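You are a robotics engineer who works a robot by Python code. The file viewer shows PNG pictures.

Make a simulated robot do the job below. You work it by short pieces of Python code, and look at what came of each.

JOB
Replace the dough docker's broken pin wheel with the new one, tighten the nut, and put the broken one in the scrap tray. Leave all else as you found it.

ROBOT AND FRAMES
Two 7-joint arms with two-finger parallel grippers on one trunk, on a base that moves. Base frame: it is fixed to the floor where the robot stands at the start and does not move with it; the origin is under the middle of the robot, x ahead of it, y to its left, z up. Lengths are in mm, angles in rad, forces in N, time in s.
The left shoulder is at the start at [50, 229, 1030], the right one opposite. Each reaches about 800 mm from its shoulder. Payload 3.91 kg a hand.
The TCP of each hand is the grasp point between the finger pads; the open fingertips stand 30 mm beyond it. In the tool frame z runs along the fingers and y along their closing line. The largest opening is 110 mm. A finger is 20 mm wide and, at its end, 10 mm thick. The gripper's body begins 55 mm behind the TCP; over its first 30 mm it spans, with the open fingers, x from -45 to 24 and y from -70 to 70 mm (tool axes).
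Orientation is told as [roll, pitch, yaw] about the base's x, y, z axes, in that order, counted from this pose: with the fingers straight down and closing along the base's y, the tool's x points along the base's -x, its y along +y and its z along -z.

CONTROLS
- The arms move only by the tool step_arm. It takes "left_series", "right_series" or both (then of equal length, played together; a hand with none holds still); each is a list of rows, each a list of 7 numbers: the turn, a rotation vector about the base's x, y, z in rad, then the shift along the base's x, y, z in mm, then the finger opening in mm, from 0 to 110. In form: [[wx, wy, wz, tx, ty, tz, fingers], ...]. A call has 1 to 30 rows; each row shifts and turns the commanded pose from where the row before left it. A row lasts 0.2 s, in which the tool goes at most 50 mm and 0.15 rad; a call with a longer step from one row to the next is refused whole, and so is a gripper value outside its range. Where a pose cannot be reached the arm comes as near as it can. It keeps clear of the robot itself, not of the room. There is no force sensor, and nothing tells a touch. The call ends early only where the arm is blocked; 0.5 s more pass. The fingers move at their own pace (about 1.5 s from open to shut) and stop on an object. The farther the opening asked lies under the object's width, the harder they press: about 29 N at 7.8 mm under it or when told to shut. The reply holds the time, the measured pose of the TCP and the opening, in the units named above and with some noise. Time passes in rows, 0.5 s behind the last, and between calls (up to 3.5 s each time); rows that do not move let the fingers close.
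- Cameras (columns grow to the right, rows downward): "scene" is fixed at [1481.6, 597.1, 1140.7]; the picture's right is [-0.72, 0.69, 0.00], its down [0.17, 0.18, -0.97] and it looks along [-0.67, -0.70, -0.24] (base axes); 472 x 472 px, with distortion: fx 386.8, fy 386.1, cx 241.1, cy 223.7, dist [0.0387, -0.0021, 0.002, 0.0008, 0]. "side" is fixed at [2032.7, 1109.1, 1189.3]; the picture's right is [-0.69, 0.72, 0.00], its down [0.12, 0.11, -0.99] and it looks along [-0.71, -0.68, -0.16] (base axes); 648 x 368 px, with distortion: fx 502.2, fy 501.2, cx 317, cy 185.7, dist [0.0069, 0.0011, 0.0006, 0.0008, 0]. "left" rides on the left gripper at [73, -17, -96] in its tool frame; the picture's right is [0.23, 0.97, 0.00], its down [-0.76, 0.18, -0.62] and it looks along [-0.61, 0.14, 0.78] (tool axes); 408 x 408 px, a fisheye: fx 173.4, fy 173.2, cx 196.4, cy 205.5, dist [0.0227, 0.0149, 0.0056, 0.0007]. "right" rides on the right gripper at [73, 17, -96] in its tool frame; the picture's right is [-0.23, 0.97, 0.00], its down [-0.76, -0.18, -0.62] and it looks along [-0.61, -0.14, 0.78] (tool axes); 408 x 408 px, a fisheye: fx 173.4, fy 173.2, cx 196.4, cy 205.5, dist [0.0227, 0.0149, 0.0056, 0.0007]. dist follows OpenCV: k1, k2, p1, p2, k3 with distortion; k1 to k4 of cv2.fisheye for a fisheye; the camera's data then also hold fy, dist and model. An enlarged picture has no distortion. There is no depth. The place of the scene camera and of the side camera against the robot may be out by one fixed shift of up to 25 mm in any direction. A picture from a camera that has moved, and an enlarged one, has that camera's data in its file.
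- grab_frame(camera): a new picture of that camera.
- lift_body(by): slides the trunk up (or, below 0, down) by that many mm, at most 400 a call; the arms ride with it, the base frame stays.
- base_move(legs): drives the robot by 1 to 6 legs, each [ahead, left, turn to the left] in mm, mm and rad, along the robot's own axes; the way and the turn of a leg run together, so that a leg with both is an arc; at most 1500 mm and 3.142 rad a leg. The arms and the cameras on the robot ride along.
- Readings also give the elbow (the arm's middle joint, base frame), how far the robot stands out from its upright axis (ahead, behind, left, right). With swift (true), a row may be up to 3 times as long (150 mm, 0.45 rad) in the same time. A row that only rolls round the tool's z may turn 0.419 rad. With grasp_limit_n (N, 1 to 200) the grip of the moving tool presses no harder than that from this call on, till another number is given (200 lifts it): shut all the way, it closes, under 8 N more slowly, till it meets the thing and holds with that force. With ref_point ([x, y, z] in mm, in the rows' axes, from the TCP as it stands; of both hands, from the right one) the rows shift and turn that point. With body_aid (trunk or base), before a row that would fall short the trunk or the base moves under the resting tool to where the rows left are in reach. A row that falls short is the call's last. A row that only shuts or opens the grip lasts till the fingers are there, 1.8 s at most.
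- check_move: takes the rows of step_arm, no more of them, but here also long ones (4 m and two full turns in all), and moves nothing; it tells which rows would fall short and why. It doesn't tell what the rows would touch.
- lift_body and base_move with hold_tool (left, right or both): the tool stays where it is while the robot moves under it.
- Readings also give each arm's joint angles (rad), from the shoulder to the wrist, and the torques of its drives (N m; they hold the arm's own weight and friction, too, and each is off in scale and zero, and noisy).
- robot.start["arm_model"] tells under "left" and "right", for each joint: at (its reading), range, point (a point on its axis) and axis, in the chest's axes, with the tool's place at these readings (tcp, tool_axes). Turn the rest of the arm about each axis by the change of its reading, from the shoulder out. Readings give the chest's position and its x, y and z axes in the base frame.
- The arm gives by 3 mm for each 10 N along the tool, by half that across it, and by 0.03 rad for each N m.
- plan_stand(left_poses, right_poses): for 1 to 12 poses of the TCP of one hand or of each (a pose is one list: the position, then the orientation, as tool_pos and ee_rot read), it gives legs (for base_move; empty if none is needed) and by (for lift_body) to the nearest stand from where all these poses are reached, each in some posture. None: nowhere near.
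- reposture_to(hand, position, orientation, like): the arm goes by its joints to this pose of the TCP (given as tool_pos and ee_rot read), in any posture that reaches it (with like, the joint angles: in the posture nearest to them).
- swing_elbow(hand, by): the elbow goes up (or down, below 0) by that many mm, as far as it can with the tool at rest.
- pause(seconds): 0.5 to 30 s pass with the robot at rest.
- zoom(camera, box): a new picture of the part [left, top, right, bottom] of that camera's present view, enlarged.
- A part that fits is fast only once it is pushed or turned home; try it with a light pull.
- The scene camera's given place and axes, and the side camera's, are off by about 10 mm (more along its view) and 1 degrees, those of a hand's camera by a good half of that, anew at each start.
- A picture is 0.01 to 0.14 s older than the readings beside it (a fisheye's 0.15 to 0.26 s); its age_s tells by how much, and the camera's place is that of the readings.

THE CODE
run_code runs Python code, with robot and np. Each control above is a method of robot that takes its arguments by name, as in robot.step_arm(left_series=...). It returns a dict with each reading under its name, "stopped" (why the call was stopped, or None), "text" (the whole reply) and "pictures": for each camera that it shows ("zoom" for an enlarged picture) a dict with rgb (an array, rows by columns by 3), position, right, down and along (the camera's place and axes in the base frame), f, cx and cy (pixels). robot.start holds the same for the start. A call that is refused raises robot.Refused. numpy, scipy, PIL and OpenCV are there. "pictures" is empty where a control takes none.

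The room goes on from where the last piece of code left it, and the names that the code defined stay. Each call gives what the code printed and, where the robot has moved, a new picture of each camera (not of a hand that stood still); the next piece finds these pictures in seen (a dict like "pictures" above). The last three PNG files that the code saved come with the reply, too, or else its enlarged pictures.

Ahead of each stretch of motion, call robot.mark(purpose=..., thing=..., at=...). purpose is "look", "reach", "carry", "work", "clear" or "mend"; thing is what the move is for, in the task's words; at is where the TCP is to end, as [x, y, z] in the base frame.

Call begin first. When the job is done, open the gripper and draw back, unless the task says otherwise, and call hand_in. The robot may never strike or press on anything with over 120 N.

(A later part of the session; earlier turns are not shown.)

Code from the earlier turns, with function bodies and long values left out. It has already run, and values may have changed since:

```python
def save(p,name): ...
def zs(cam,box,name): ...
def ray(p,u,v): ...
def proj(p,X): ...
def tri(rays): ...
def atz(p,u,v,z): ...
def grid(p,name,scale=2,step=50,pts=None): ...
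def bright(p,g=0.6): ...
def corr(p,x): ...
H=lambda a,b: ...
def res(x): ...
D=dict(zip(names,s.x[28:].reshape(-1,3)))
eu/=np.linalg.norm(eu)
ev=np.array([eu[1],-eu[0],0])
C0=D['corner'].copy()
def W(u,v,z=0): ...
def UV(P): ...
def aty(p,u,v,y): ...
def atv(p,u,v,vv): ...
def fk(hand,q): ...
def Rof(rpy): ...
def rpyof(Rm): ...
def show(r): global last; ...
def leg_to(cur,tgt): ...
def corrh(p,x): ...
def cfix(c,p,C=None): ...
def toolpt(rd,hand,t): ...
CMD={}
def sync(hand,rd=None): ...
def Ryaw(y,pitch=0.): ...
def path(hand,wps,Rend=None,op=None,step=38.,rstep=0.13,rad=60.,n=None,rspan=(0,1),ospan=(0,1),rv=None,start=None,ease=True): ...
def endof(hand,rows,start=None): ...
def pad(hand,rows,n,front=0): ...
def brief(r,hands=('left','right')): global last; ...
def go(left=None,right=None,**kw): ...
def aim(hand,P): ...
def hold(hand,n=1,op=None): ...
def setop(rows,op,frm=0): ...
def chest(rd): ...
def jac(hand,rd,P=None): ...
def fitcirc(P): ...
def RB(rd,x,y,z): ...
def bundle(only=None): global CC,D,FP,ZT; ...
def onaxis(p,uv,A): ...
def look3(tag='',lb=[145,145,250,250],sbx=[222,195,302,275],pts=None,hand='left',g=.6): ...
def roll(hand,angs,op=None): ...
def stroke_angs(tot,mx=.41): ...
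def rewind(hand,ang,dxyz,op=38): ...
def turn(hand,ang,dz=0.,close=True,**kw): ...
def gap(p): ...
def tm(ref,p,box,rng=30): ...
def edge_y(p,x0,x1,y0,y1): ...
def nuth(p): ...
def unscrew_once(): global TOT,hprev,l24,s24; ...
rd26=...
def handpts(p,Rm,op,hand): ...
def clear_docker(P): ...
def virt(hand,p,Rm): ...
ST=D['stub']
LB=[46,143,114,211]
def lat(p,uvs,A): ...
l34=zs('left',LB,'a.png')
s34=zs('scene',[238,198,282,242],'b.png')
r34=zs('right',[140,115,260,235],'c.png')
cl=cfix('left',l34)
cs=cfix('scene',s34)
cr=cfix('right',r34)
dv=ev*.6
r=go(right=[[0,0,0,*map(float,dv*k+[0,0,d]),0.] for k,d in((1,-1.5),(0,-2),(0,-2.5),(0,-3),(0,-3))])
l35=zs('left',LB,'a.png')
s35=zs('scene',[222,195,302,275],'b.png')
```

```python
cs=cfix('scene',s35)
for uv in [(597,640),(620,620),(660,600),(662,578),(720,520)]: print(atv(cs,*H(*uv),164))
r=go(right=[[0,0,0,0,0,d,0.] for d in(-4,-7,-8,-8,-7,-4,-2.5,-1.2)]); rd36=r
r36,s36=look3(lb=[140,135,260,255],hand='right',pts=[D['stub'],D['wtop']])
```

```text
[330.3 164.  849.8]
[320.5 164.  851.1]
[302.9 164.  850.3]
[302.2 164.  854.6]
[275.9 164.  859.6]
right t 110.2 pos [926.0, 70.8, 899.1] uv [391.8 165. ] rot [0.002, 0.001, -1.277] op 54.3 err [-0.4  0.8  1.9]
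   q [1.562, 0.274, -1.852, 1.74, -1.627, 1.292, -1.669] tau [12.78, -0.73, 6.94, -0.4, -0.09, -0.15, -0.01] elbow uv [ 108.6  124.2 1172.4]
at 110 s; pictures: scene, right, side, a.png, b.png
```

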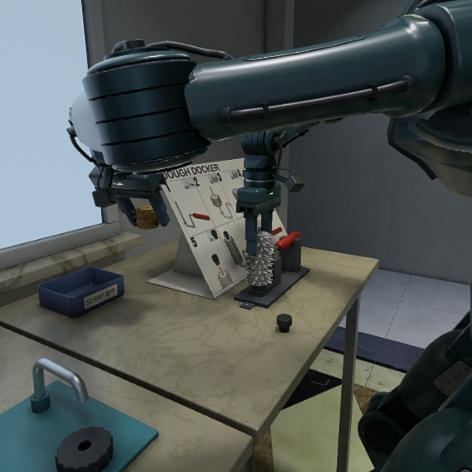

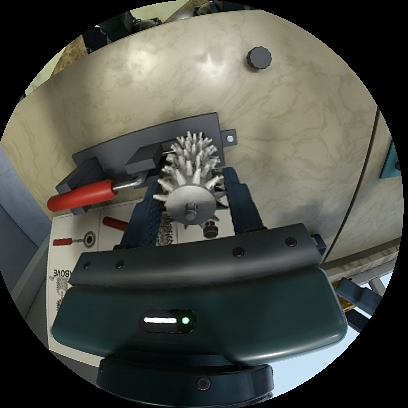

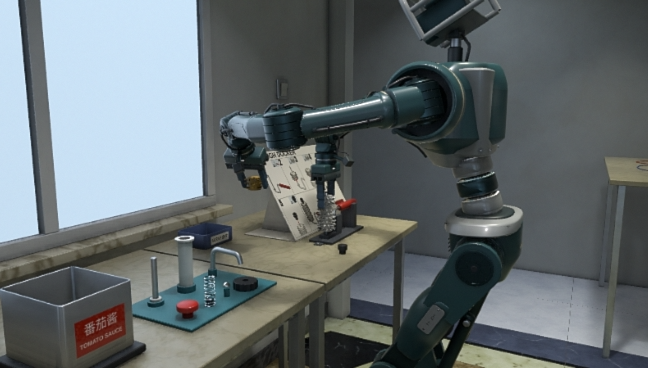

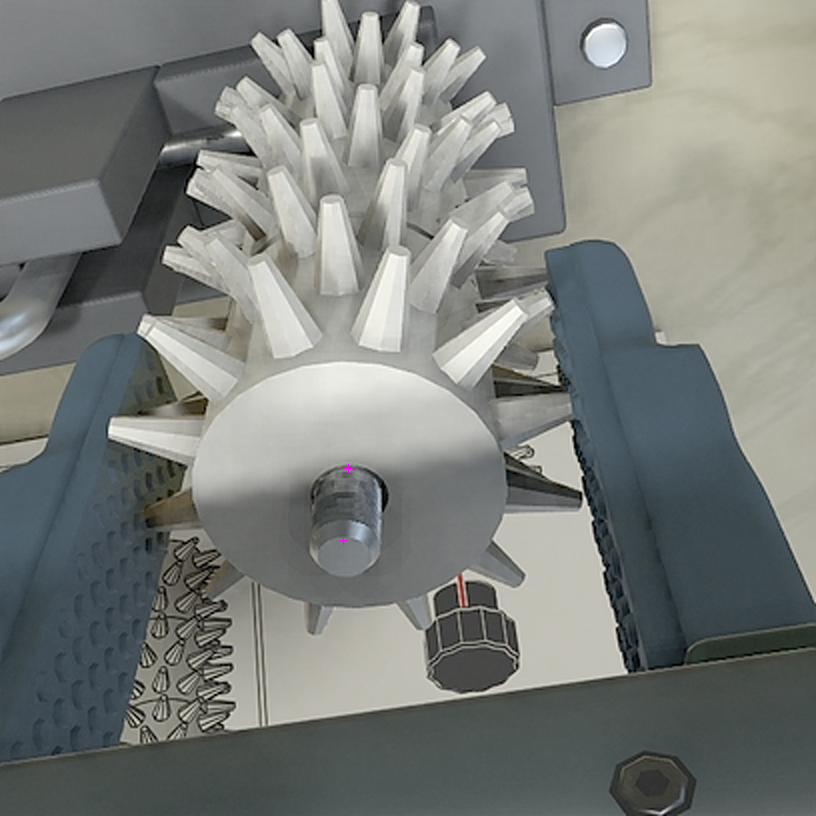

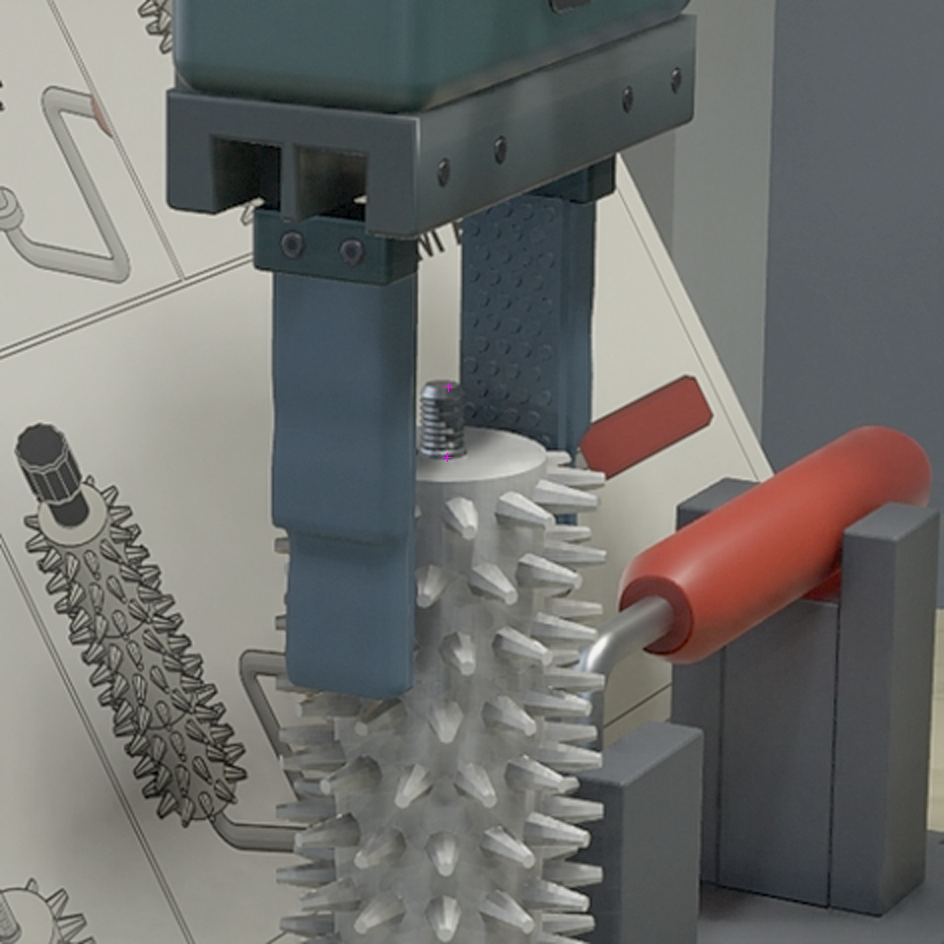

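```python
robot.mark(purpose='clear',thing='new pin wheel',at=[float(ST[0]),float(ST[1]),960.])
r=go(right=hold('right',1,72))
NP=np.array(rd26['left_tool_pos'])*[1,1,0]+[0,0,784.5]
p0=CMD['right'][0]; T=aim('right',[NP[0],NP[1],845])
rows=path('right',[p0+[0,0,72],[T[0],T[1],945],T],Ryaw(-0.10),step=30,rad=[20,60],rspan=(.2,1))
rows=setop(rows,46,frm=7)+hold('right',1,46)
print(len(rows),[round(clear_docker(handpts(*endof('right',rows[:i]),'right'))) for i in range(1,len(rows)+1)],[round(endof('right',rows[:i])[0][2]) for i in range(1,len(rows)+1)])
t=robot.check_move(right_series=rows+[[0,0,0,0,0,-50,46]])['text']; print(t)
if 'every row' in t and r['right_opening']>66:
    robot.mark(purpose='reach',thing='nut',at=[float(NP[0]),float(NP[1]),796.])
    r=go(right=rows); rd37=r
    r37,s37=look3(lb=[150,125,240,215],hand='right',pts=[NP],sbx=[247,271,327,351])
    l37=zs('left',LB,'c.png'); grid(bright(l37,.5),'c.png',2)
```

```text
right t 111.0 pos [925.6, 72.2, 895.1] uv [391.8 163.6] rot [0.0, 0.0, -1.275] op 72.1 err [-0.8  2.2 -2.1]
   q [1.559, 0.272, -1.854, 1.738, -1.63, 1.29, -1.669] tau [14.46, 0.28, 7.57, 0.15, -0.06, -0.06, 0.11] elbow uv [ 106.5  126.6 1171. ]
14 [6, 6, 23, 28, 18, 21, 26, 51, 67, 69, 49, 39, 38, 38] [907, 927, 953, 966, 962, 958, 953, 944, 926, 902, 877, 857, 847, 847]
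every row is in reach
right t 114.4 pos [992.2, 197.9, 846.0] uv [489.4  60.1] rot [0.001, 0.003, -0.104] op 46.5 err [-1.6  1.9 -1.1]
   q [1.468, -0.084, -1.95, 1.709, -1.73, 1.222, -2.477] tau [12.79, -1.25, 7.38, 0.24, 0.0, 0.01, 0.11] elbow uv [ 217.   121.3 1137.7]
at 114 s; pictures: scene, right, side, a.png, b.png, c.png
```

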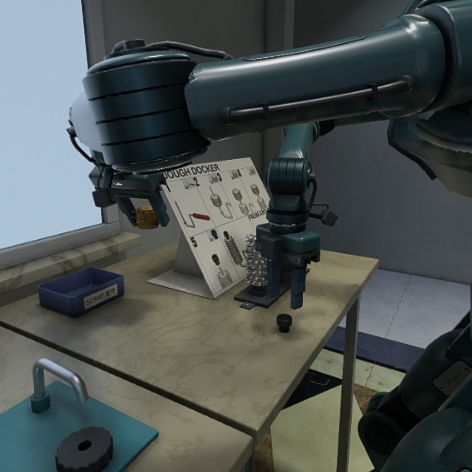

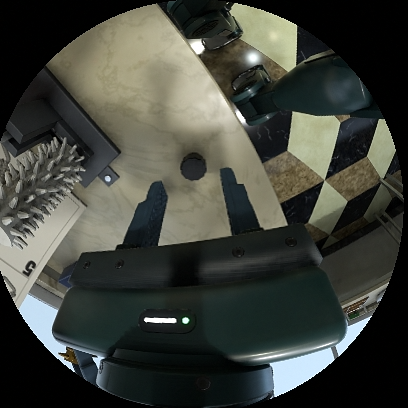

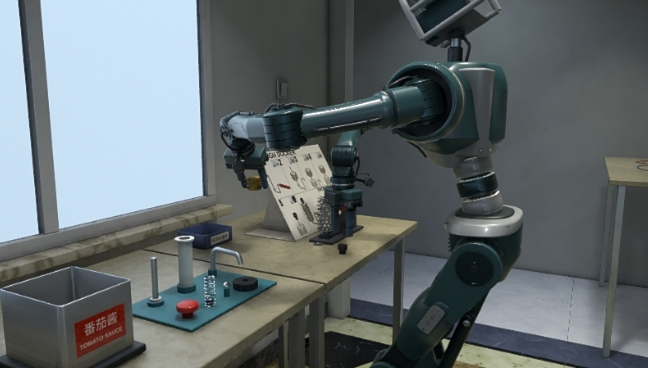

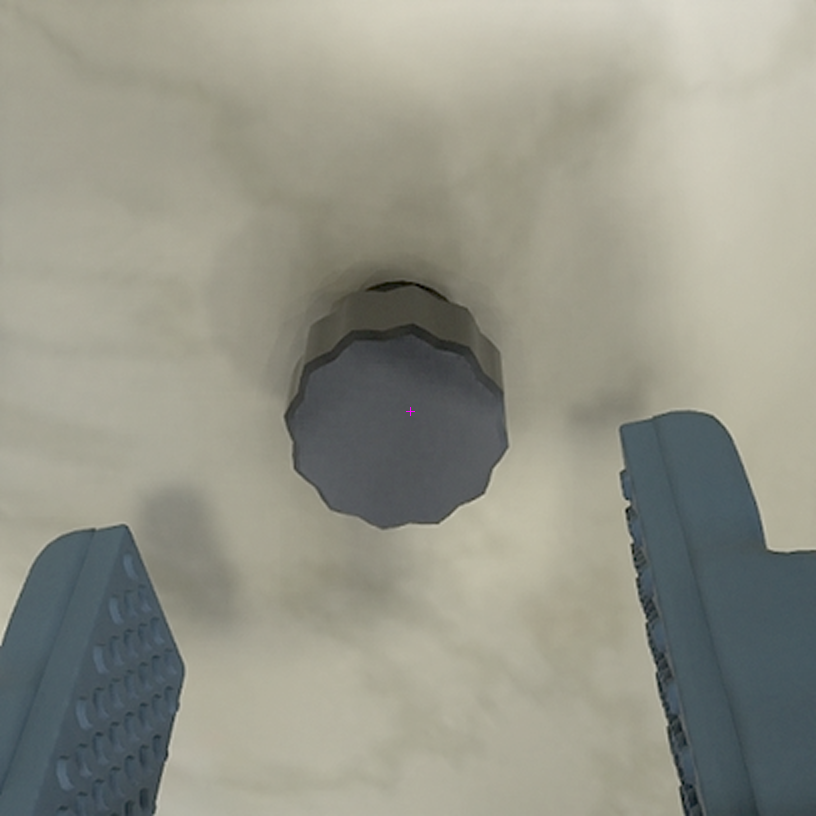

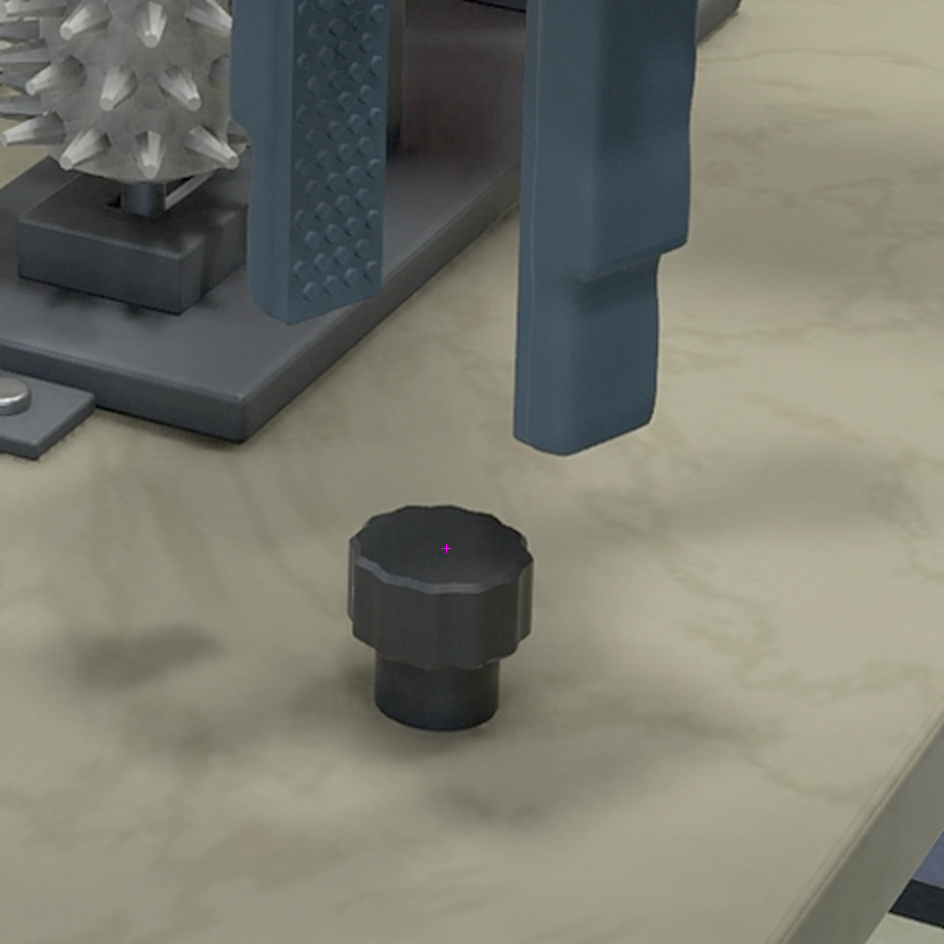

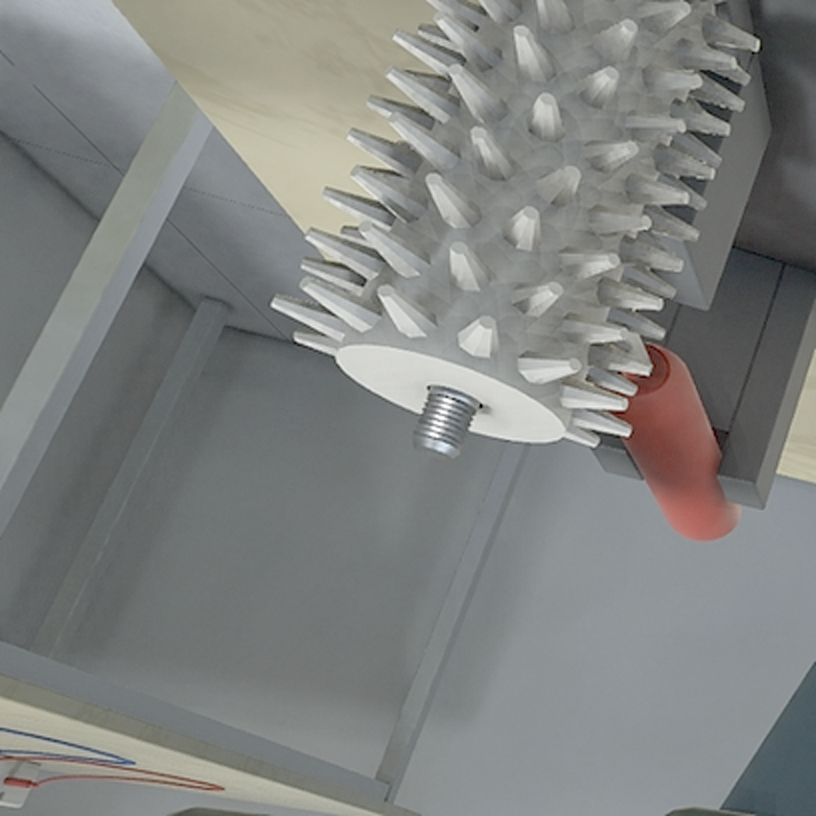

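```python
cr=cfix('right',r37); cs=cfix('scene',s37)
NP2,e=tri([ray(cr,*H(398,430)),ray(cs,*H(441,547))]); print(NP2,e,NP2-NP)
# scene: midpoint of the inner fingertip corners against the reading
mid=np.mean([proj(cs,toolpt(rd37,'right',[a,b,30.3])) for a in(-10,10) for b in(-24.2,24.2)],0)*2; print(mid,[proj(cs,toolpt(rd37,'right',[a,b,30.3]))*2 for a in(-10,10) for b in(-24.2,24.2)])
T=aim('right',[NP2[0],NP2[1],NP2[2]+11])
r=go(right=path('right',[[T[0],T[1],825],T],step=14,rad=10)); rd38=r
r38,s38=look3(lb=[145,145,250,250],hand='right',pts=[NP2],sbx=[247,271,327,351])
```

```text
[994.1 196.9 785.1] [0.9803740053979011, 0.980374005397952] [ 1.1 -1.3  0.6]
[456.9 355.5] [array([294.6, 316.8]), array([522.5, 430.4]), array([390.8, 282.5]), array([619.9, 392.2])]
right t 116.2 pos [995.1, 196.6, 795.0] uv [491.8  62.1] rot [0.001, 0.003, -0.106] op 46.5 err [-0.6  1.6 -2.2]
   q [1.375, -0.112, -2.028, 1.611, -1.798, 1.154, -2.499] tau [12.58, -2.05, 7.35, 0.85, -0.02, 0.06, 0.12] elbow uv [ 224.2  118.7 1111.4]
at 116 s; pictures: scene, right, side, a.png, b.png
```

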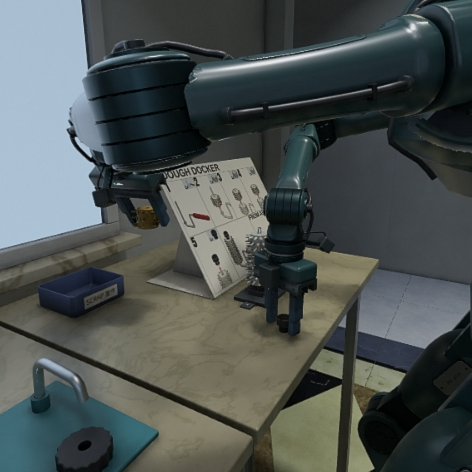

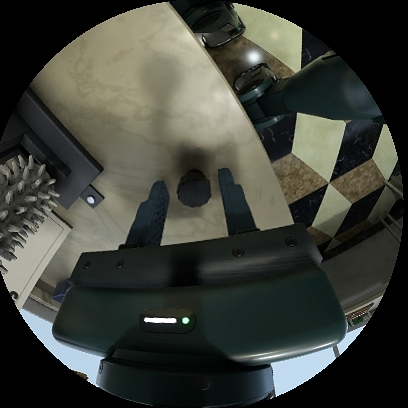

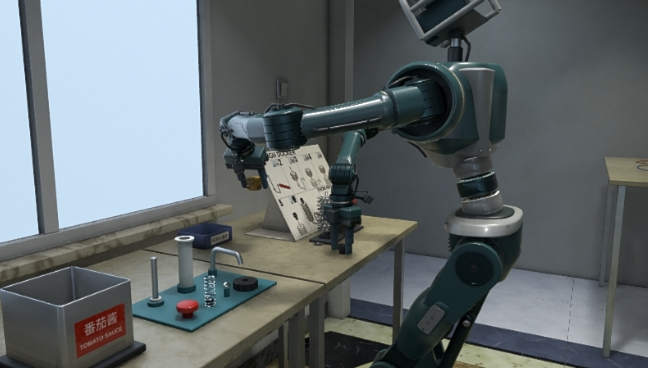

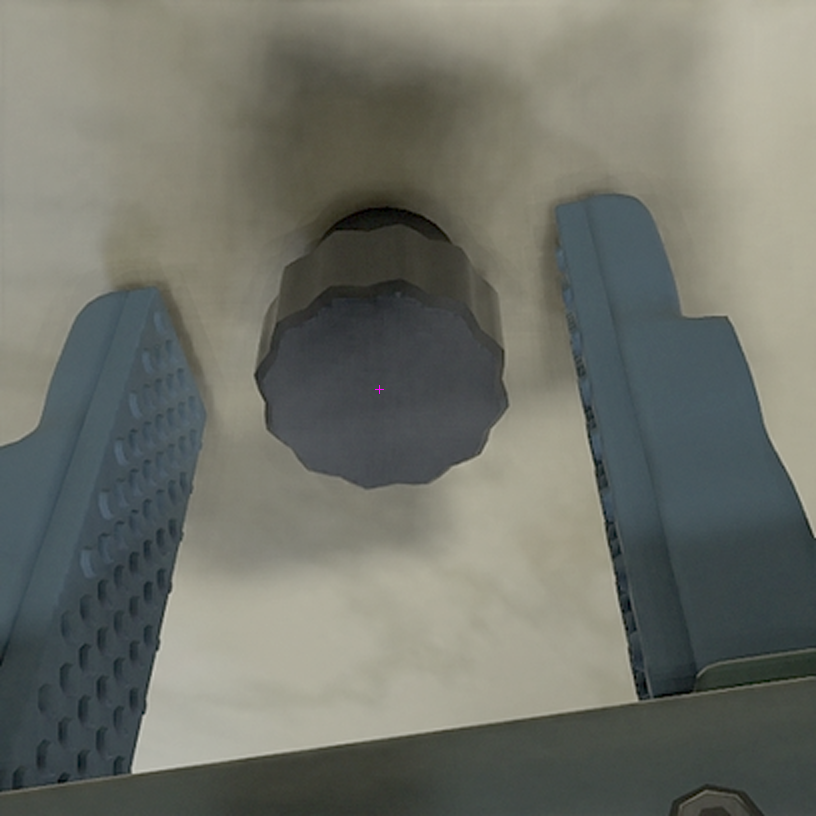

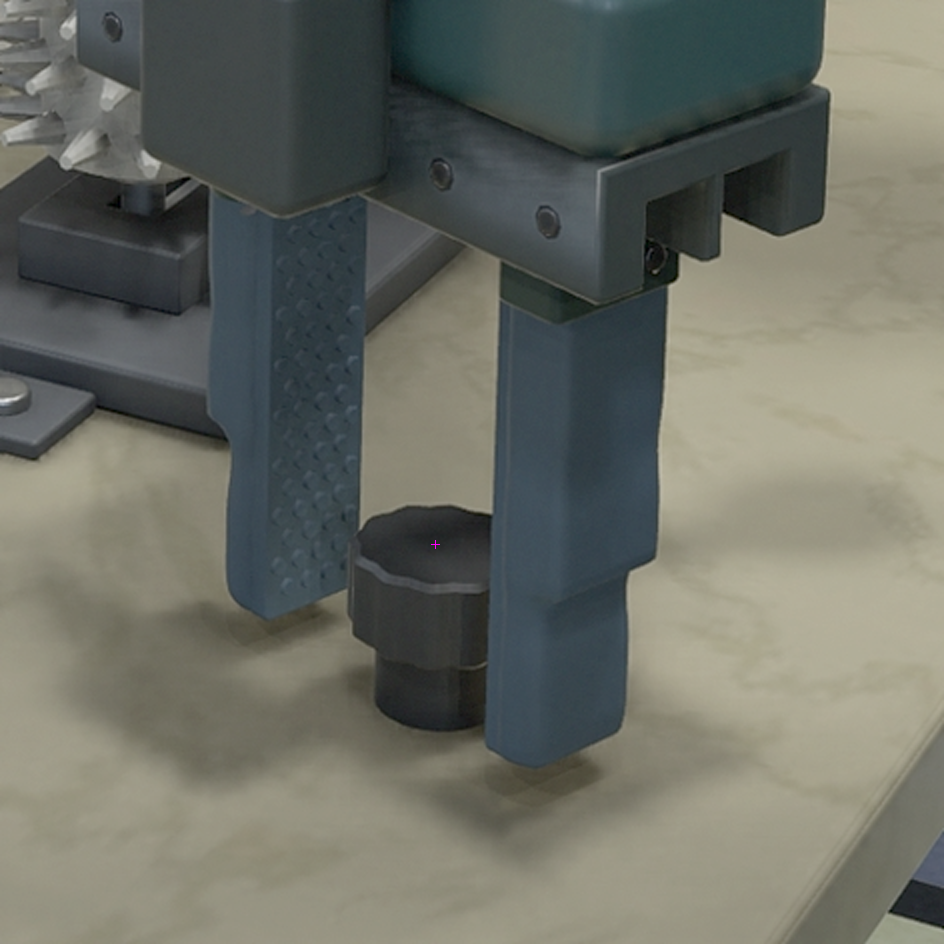

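```python
Rt=CMD['right'][1]; dv=Rt@np.array([1.4,1.1,0])
r=go(right=[[0,0,0,*map(float,dv),46.]]+hold('right',1,0)+hold('right',1,0),grasp_limit_n=200); rd39=r
r39,s39=look3(lb=[145,145,250,250],hand='right',pts=[toolpt(r,'right',[0,0,10])],sbx=[247,271,327,351]); grid(bright(s39,.6),'c.png',2)
if 24<r['right_opening']<28:
    robot.mark(purpose='carry',thing='nut',at=[float(ST[0]),float(ST[1]),945.])
    p0=CMD['right'][0]; T=aim('right',W(391.3,165,958))
    rows=path('right',[p0+[0,0,185],T+[0,0,22],T],Ryaw(-0.07),step=30,rad=[60,18])+hold('right')
    print(len(rows),[round(clear_docker(handpts(*endof('right',rows[:i])[:2],26,'right'))) for i in range(1,len(rows)+1)],[UV(endof('right',rows[:i])[0]).round().tolist() for i in range(1,len(rows)+1)])
    t=robot.check_move(right_series=rows)['text']; print(t)
    if 'every row' in t:
        r=go(right=rows); rd40=r
        l40=zs('left',LB,'a.png'); grid(bright(l40,.5),'a.png',2)
        s40=zs('scene',[238,198,282,242],'b.png'); grid(bright(s40,.6),'b.png',2)
        r40=zs('right',[145,135,250,240],'c.png'); grid(bright(r40,.7),'c.png',2)
```

```text
right t 117.3 pos [993.6, 195.9, 795.9] uv [490.2  62.4] rot [0.001, 0.003, -0.104] op 25.8 err [-0.8 -0.3 -1.3]
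   q [1.377, -0.11, -2.028, 1.618, -1.801, 1.154, -2.496] tau [11.68, -2.09, 7.22, 0.54, -0.02, -0.03, 0.06] elbow uv [ 222.8  116.8 1113.8]
14 [38, 38, 41, 56, 79, 85, 80, 68, 54, 40, 36, 28, 18, 18] [[491.0, 62.0, 808.0], [491.0, 62.0, 831.0], [491.0, 62.0, 859.0], [491.0, 62.0, 887.0], [491.0, 62.0, 915.0], [490.0, 64.0, 943.0], [480.0, 73.0, 967.0], [463.0, 91.0, 980.0], [444.0, 111.0, 982.0], [424.0, 131.0, 982.0], [405.0, 152.0, 981.0], [393.0, 164.0, 970.0], [392.0, 165.0, 959.0], [392.0, 165.0, 959.0]]
every row is in reach
right t 120.4 pos [924.1, 72.8, 958.7] uv [390.5 162.6] rot [-0.003, 0.0, -0.069] op 25.8 err [-2.3  1.8 -0.6]
   q [1.651, 0.305, -1.758, 1.794, -1.534, 1.396, -2.871] tau [14.37, -0.53, 7.68, -0.28, -0.07, -0.06, 0.1] elbow uv [  94.2  120.2 1201.7]
at 120 s; pictures: scene, right, side, a.png, b.png, c.png
```

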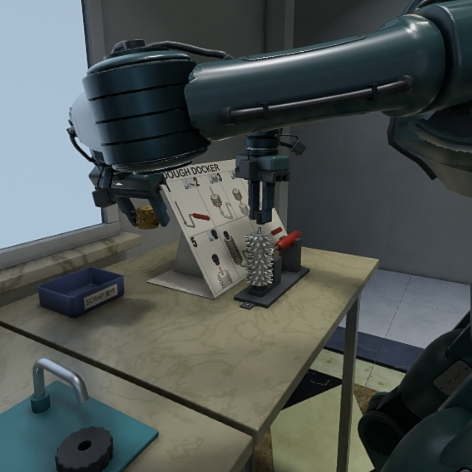

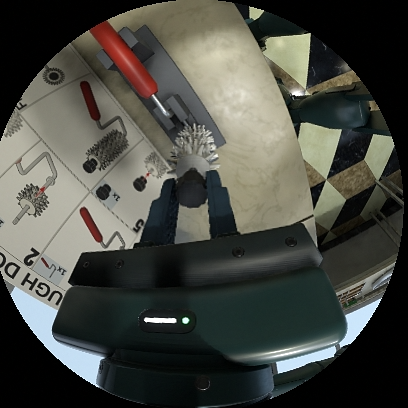

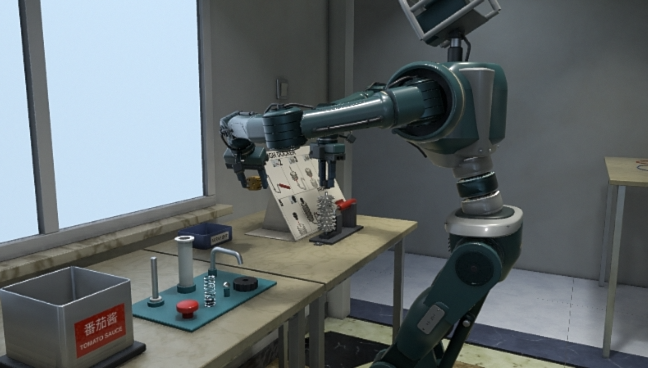

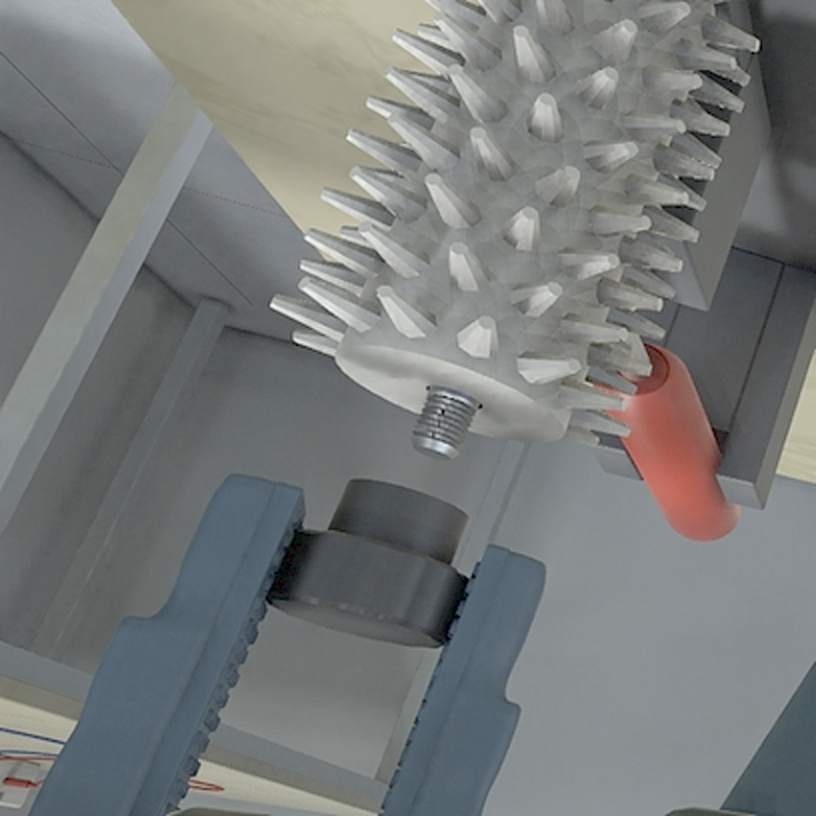

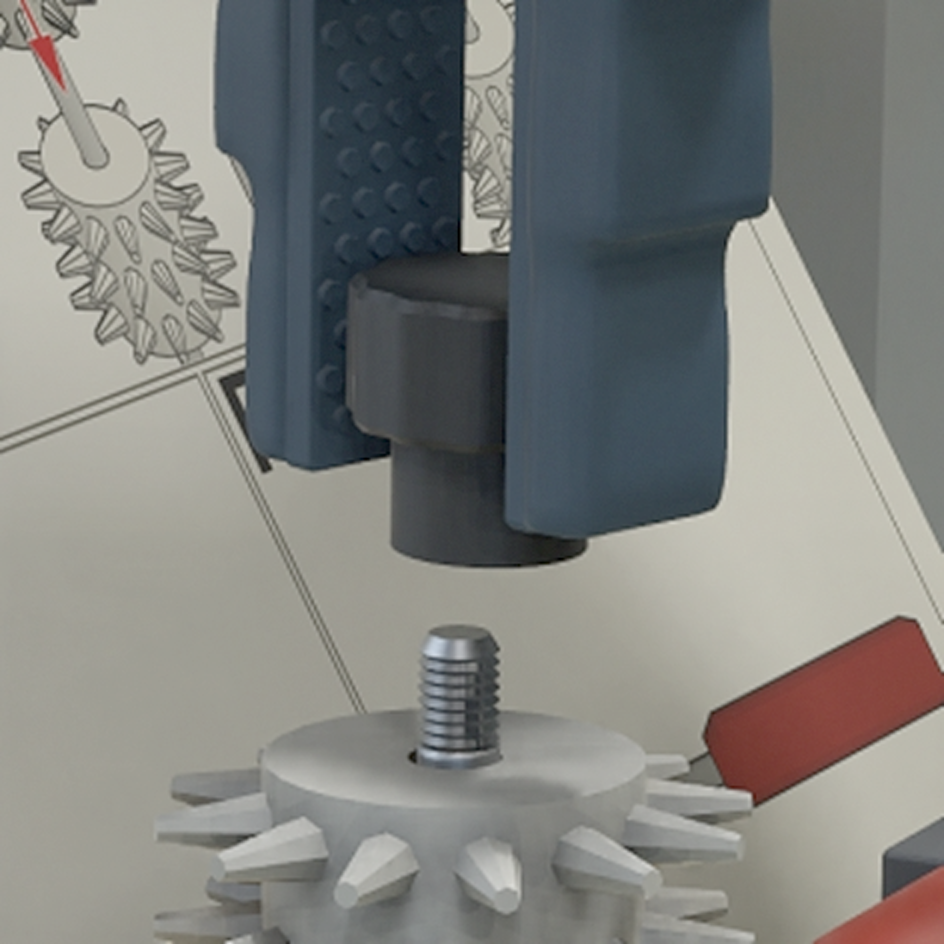

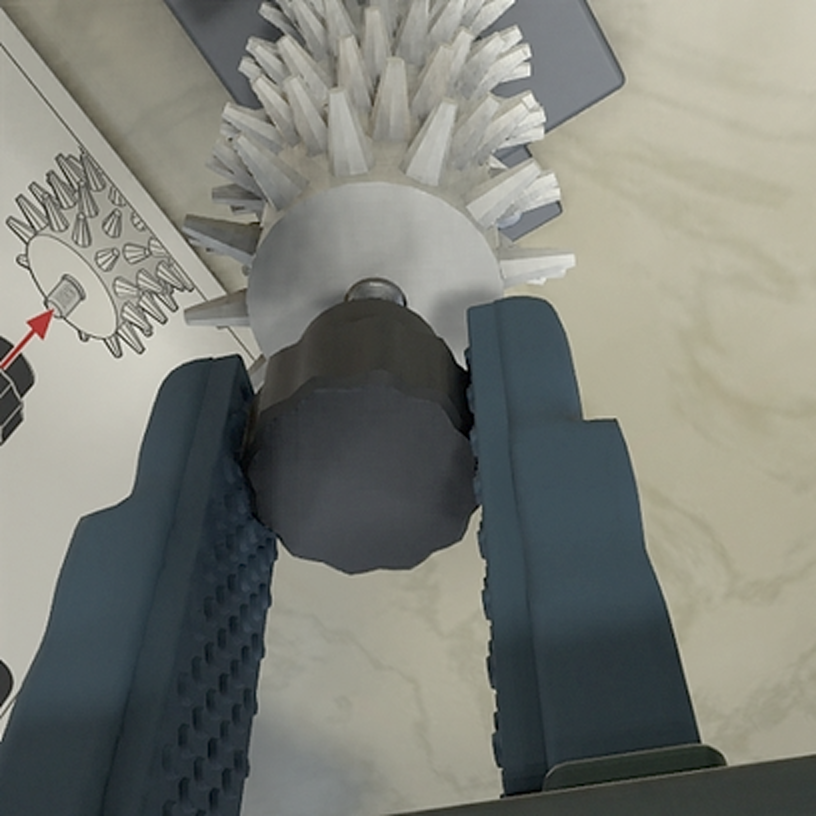

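```python
cl=cfix('left',l40); cs=cfix('scene',s40)
def offs(Ln,Ls,Sn,Ss,cl,cs):
    nl,a=lat(cl,Ln,ST); _,b=lat(cl,Ls,ST); ns,c=lat(cs,Sn,ST); _,d=lat(cs,Ss,ST)
    M=np.array([nl,ns]); nut=np.linalg.solve(M,[a,c])+ST[:2]; stub=np.linalg.solve(M,[b,d])+ST[:2]; return nut,stub
nut,stub=offs([(349,482),(467,521)],[(412,437),(461,450)],[(391,545),(588,545)],[(420,660),(499,660)],cl,cs)
print('nut',UV([*nut,0]),'stub',UV([*stub,0]),'nut in tool',Rof(rd40['right_ee_rot']).T@(np.r_[nut,0]-np.array(rd40['right_tool_pos'])*[1,1,0]))
print('fingers mid vs nut (scene)',lat(cs,[(313,470),(665,500)],ST)[1],lat(cs,[(391,545),(588,545)],ST)[1])
print(onaxis(cs,H(391,545),ST),onaxis(cs,H(460,634),ST))
dv=np.r_[stub-nut,0]; print(dv)
r=go(right=[[0,0,0,*map(float,dv*k+[0,0,d]),0.] for k,d in((.6,-2),(.4,-2.5),(0,-1.5))]); rd41=r
l41=zs('left',LB,'a.png'); grid(bright(l41,.5),'a.png',2)
s41=zs('scene',[238,198,282,242],'b.png'); grid(bright(s41,.6),'b.png',2)
```

```text
nut [388.1 164.    0. ] stub [390.8 165.6   0. ] nut in tool [ 1.8 -2.1  0. ]
fingers mid vs nut (scene) -1.6398477292715243 -1.7725486242201314
(np.float64(921.8199009348361), array(7.6)) (np.float64(913.1297100784146), array(0.9))
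[ 3.1 -0.8  0. ]
right t 121.3 pos [928.9, 70.6, 953.5] uv [394.5 166. ] rot [-0.003, 0.0, -0.069] op 25.8 err [-0.6  0.4  0.2]
   q [1.639, 0.288, -1.765, 1.77, -1.545, 1.388, -2.876] tau [13.73, -0.48, 7.68, -0.67, -0.1, -0.1, 0.02] elbow uv [ 101.3  122.5 1195.9]
at 121 s; pictures: scene, right, side, a.png, b.png
```

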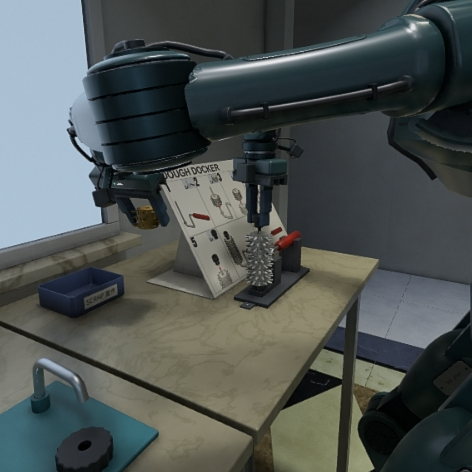

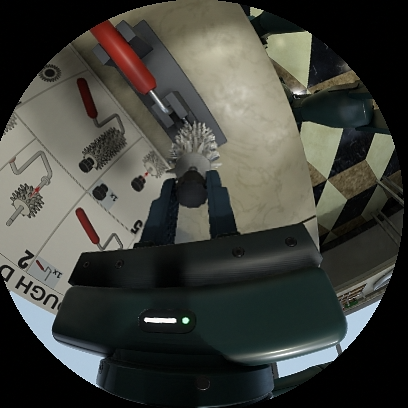

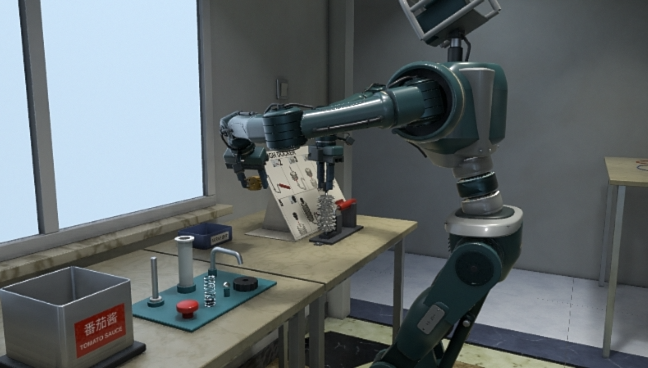

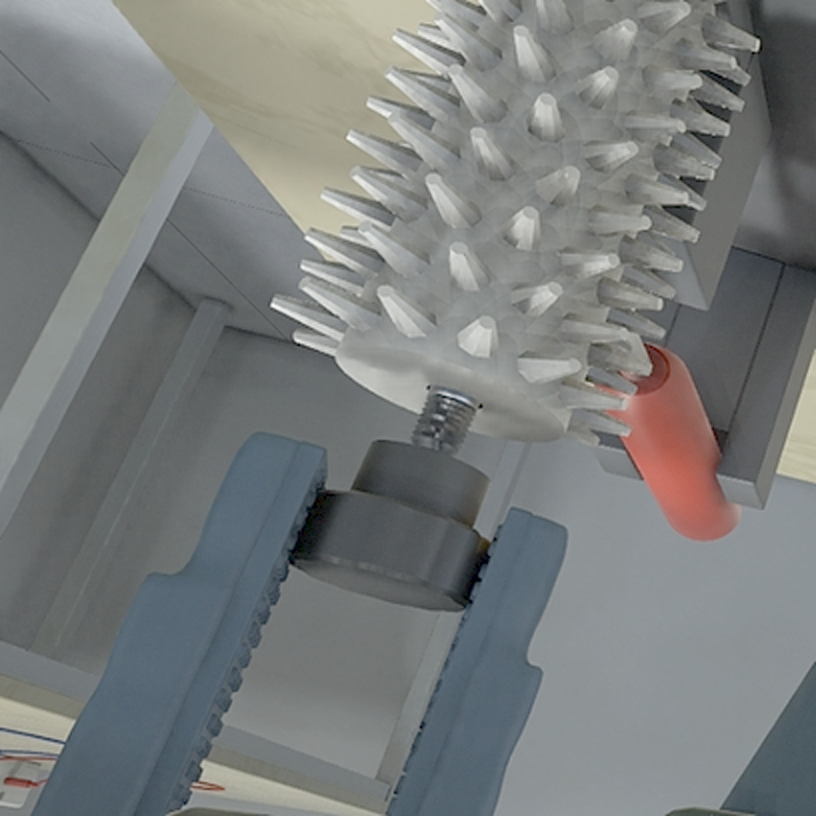

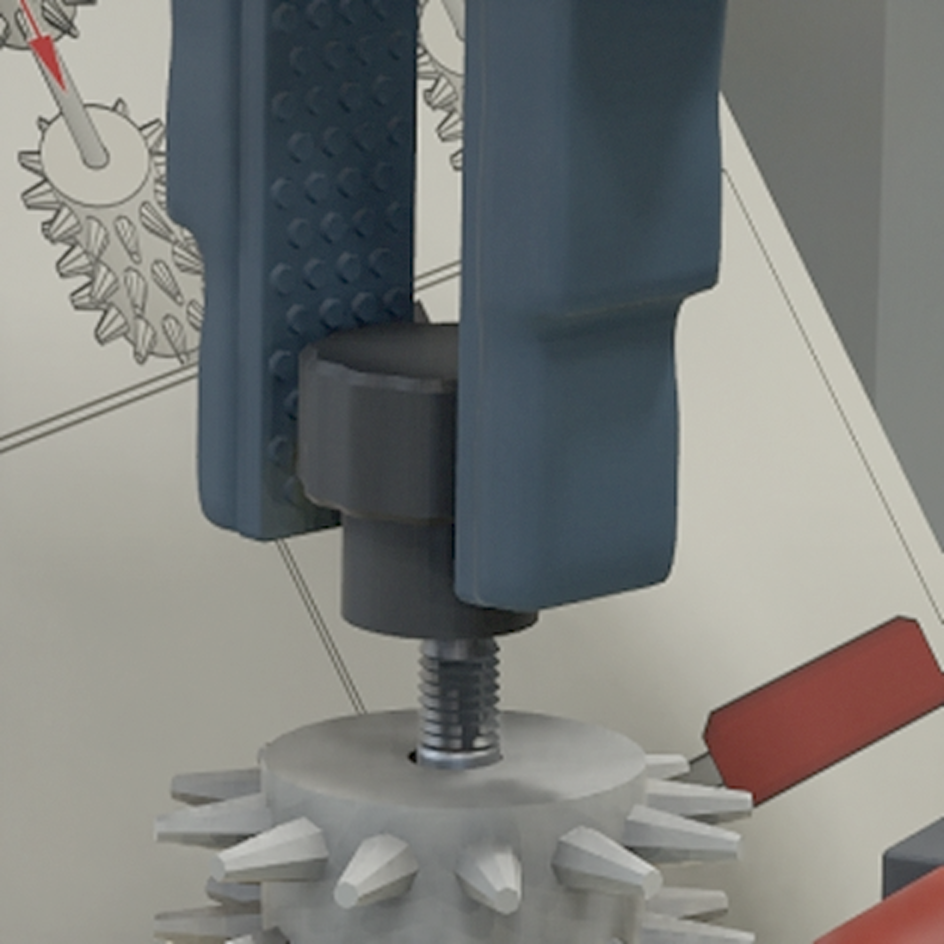

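```python
cl=cfix('left',l41); cs=cfix('scene',s41)
nut,stub=offs([(371,443),(488,480)],[(412,437),(461,450)],[(342,612),(538,612)],[(420,660),(499,660)],cl,cs)
print('nut',UV([*nut,0]),'stub',UV([*stub,0]),'nut in tool',Rof(rd41['right_ee_rot']).T@(np.r_[nut,0]-np.array(rd41['right_tool_pos'])*[1,1,0]))
dv=np.r_[stub-nut,0]*.75; print(dv)
r=go(right=[[0,0,0,*map(float,dv+[0,0,-.8]),0.]]); rd42=r
l42=zs('left',LB,'a.png'); grid(bright(l42,.5),'a.png',2)
s42=zs('scene',[238,198,282,242],'b.png'); grid(bright(s42,.6),'b.png',2)
```

```text
nut [393.  166.6   0. ] stub [390.9 165.5   0. ] nut in tool [ 1.2 -1.1  0. ]
[-1.7  0.4  0. ]
right t 121.8 pos [927.2, 71.2, 952.9] uv [393. 165.] rot [-0.005, 0.001, -0.068] op 25.8 err [-0.6  0.6  0.4]
   q [1.639, 0.291, -1.765, 1.778, -1.546, 1.386, -2.873] tau [14.54, 0.38, 7.63, -0.44, -0.05, -0.05, 0.11] elbow uv [ 100.9  123.4 1195.9]
at 122 s; pictures: scene, side, a.png, b.png
```

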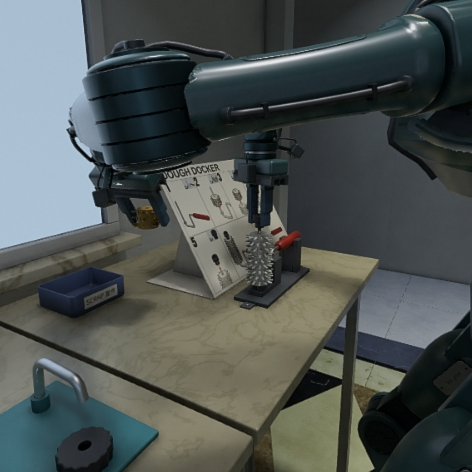

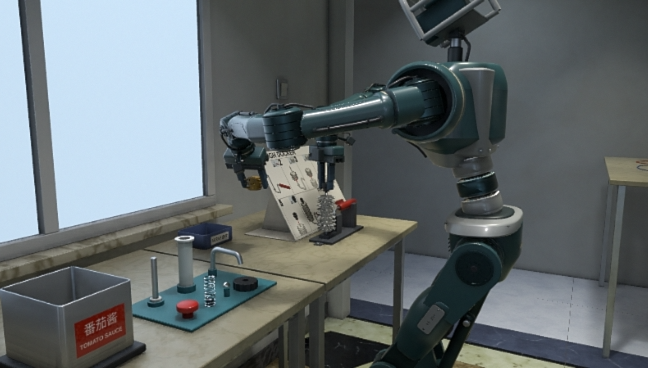

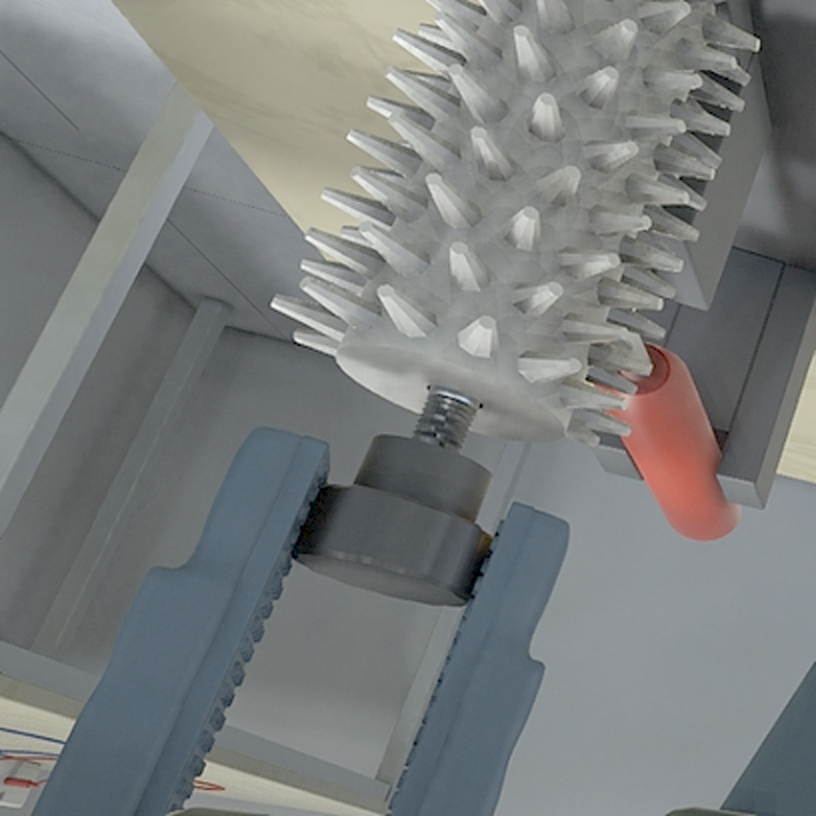

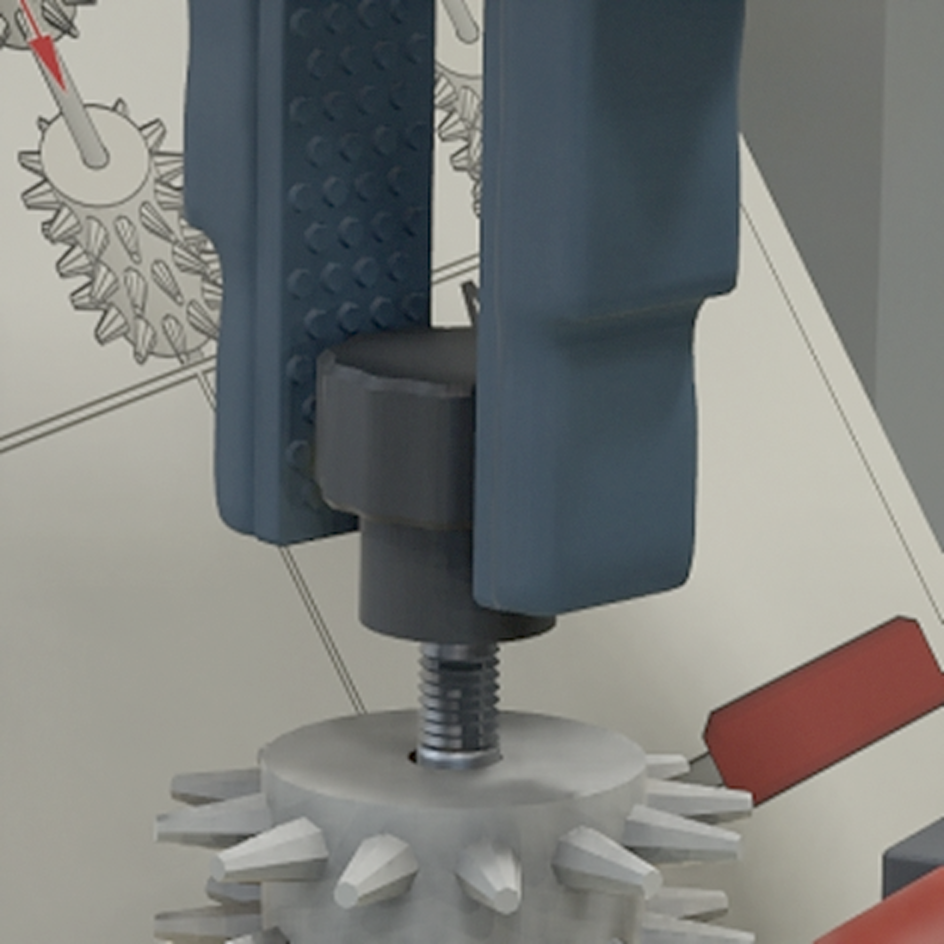

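```python
r=go(right=[[0,0,0,0,0,d,0.] for d in(-1.5,-2,-2.5,-2,-1.5)]); rd43=r
l43=zs('left',LB,'a.png'); grid(bright(l43,.5),'a.png',2)
s43=zs('scene',[222,195,302,275],'b.png'); grid(bright(s43,.6),'b.png',2)
```

```text
right t 122.9 pos [927.2, 71.0, 943.6] uv [393.  165.2] rot [0.002, 0.001, -0.072] op 25.8 err [-0.6  0.4  0.6]
   q [1.625, 0.288, -1.773, 1.768, -1.553, 1.379, -2.876] tau [12.72, 0.04, 7.12, -1.09, -0.38, -0.25, 0.0] elbow uv [ 104.3  123.2 1192.7]
at 123 s; pictures: scene, right, side, a.png, b.png
```

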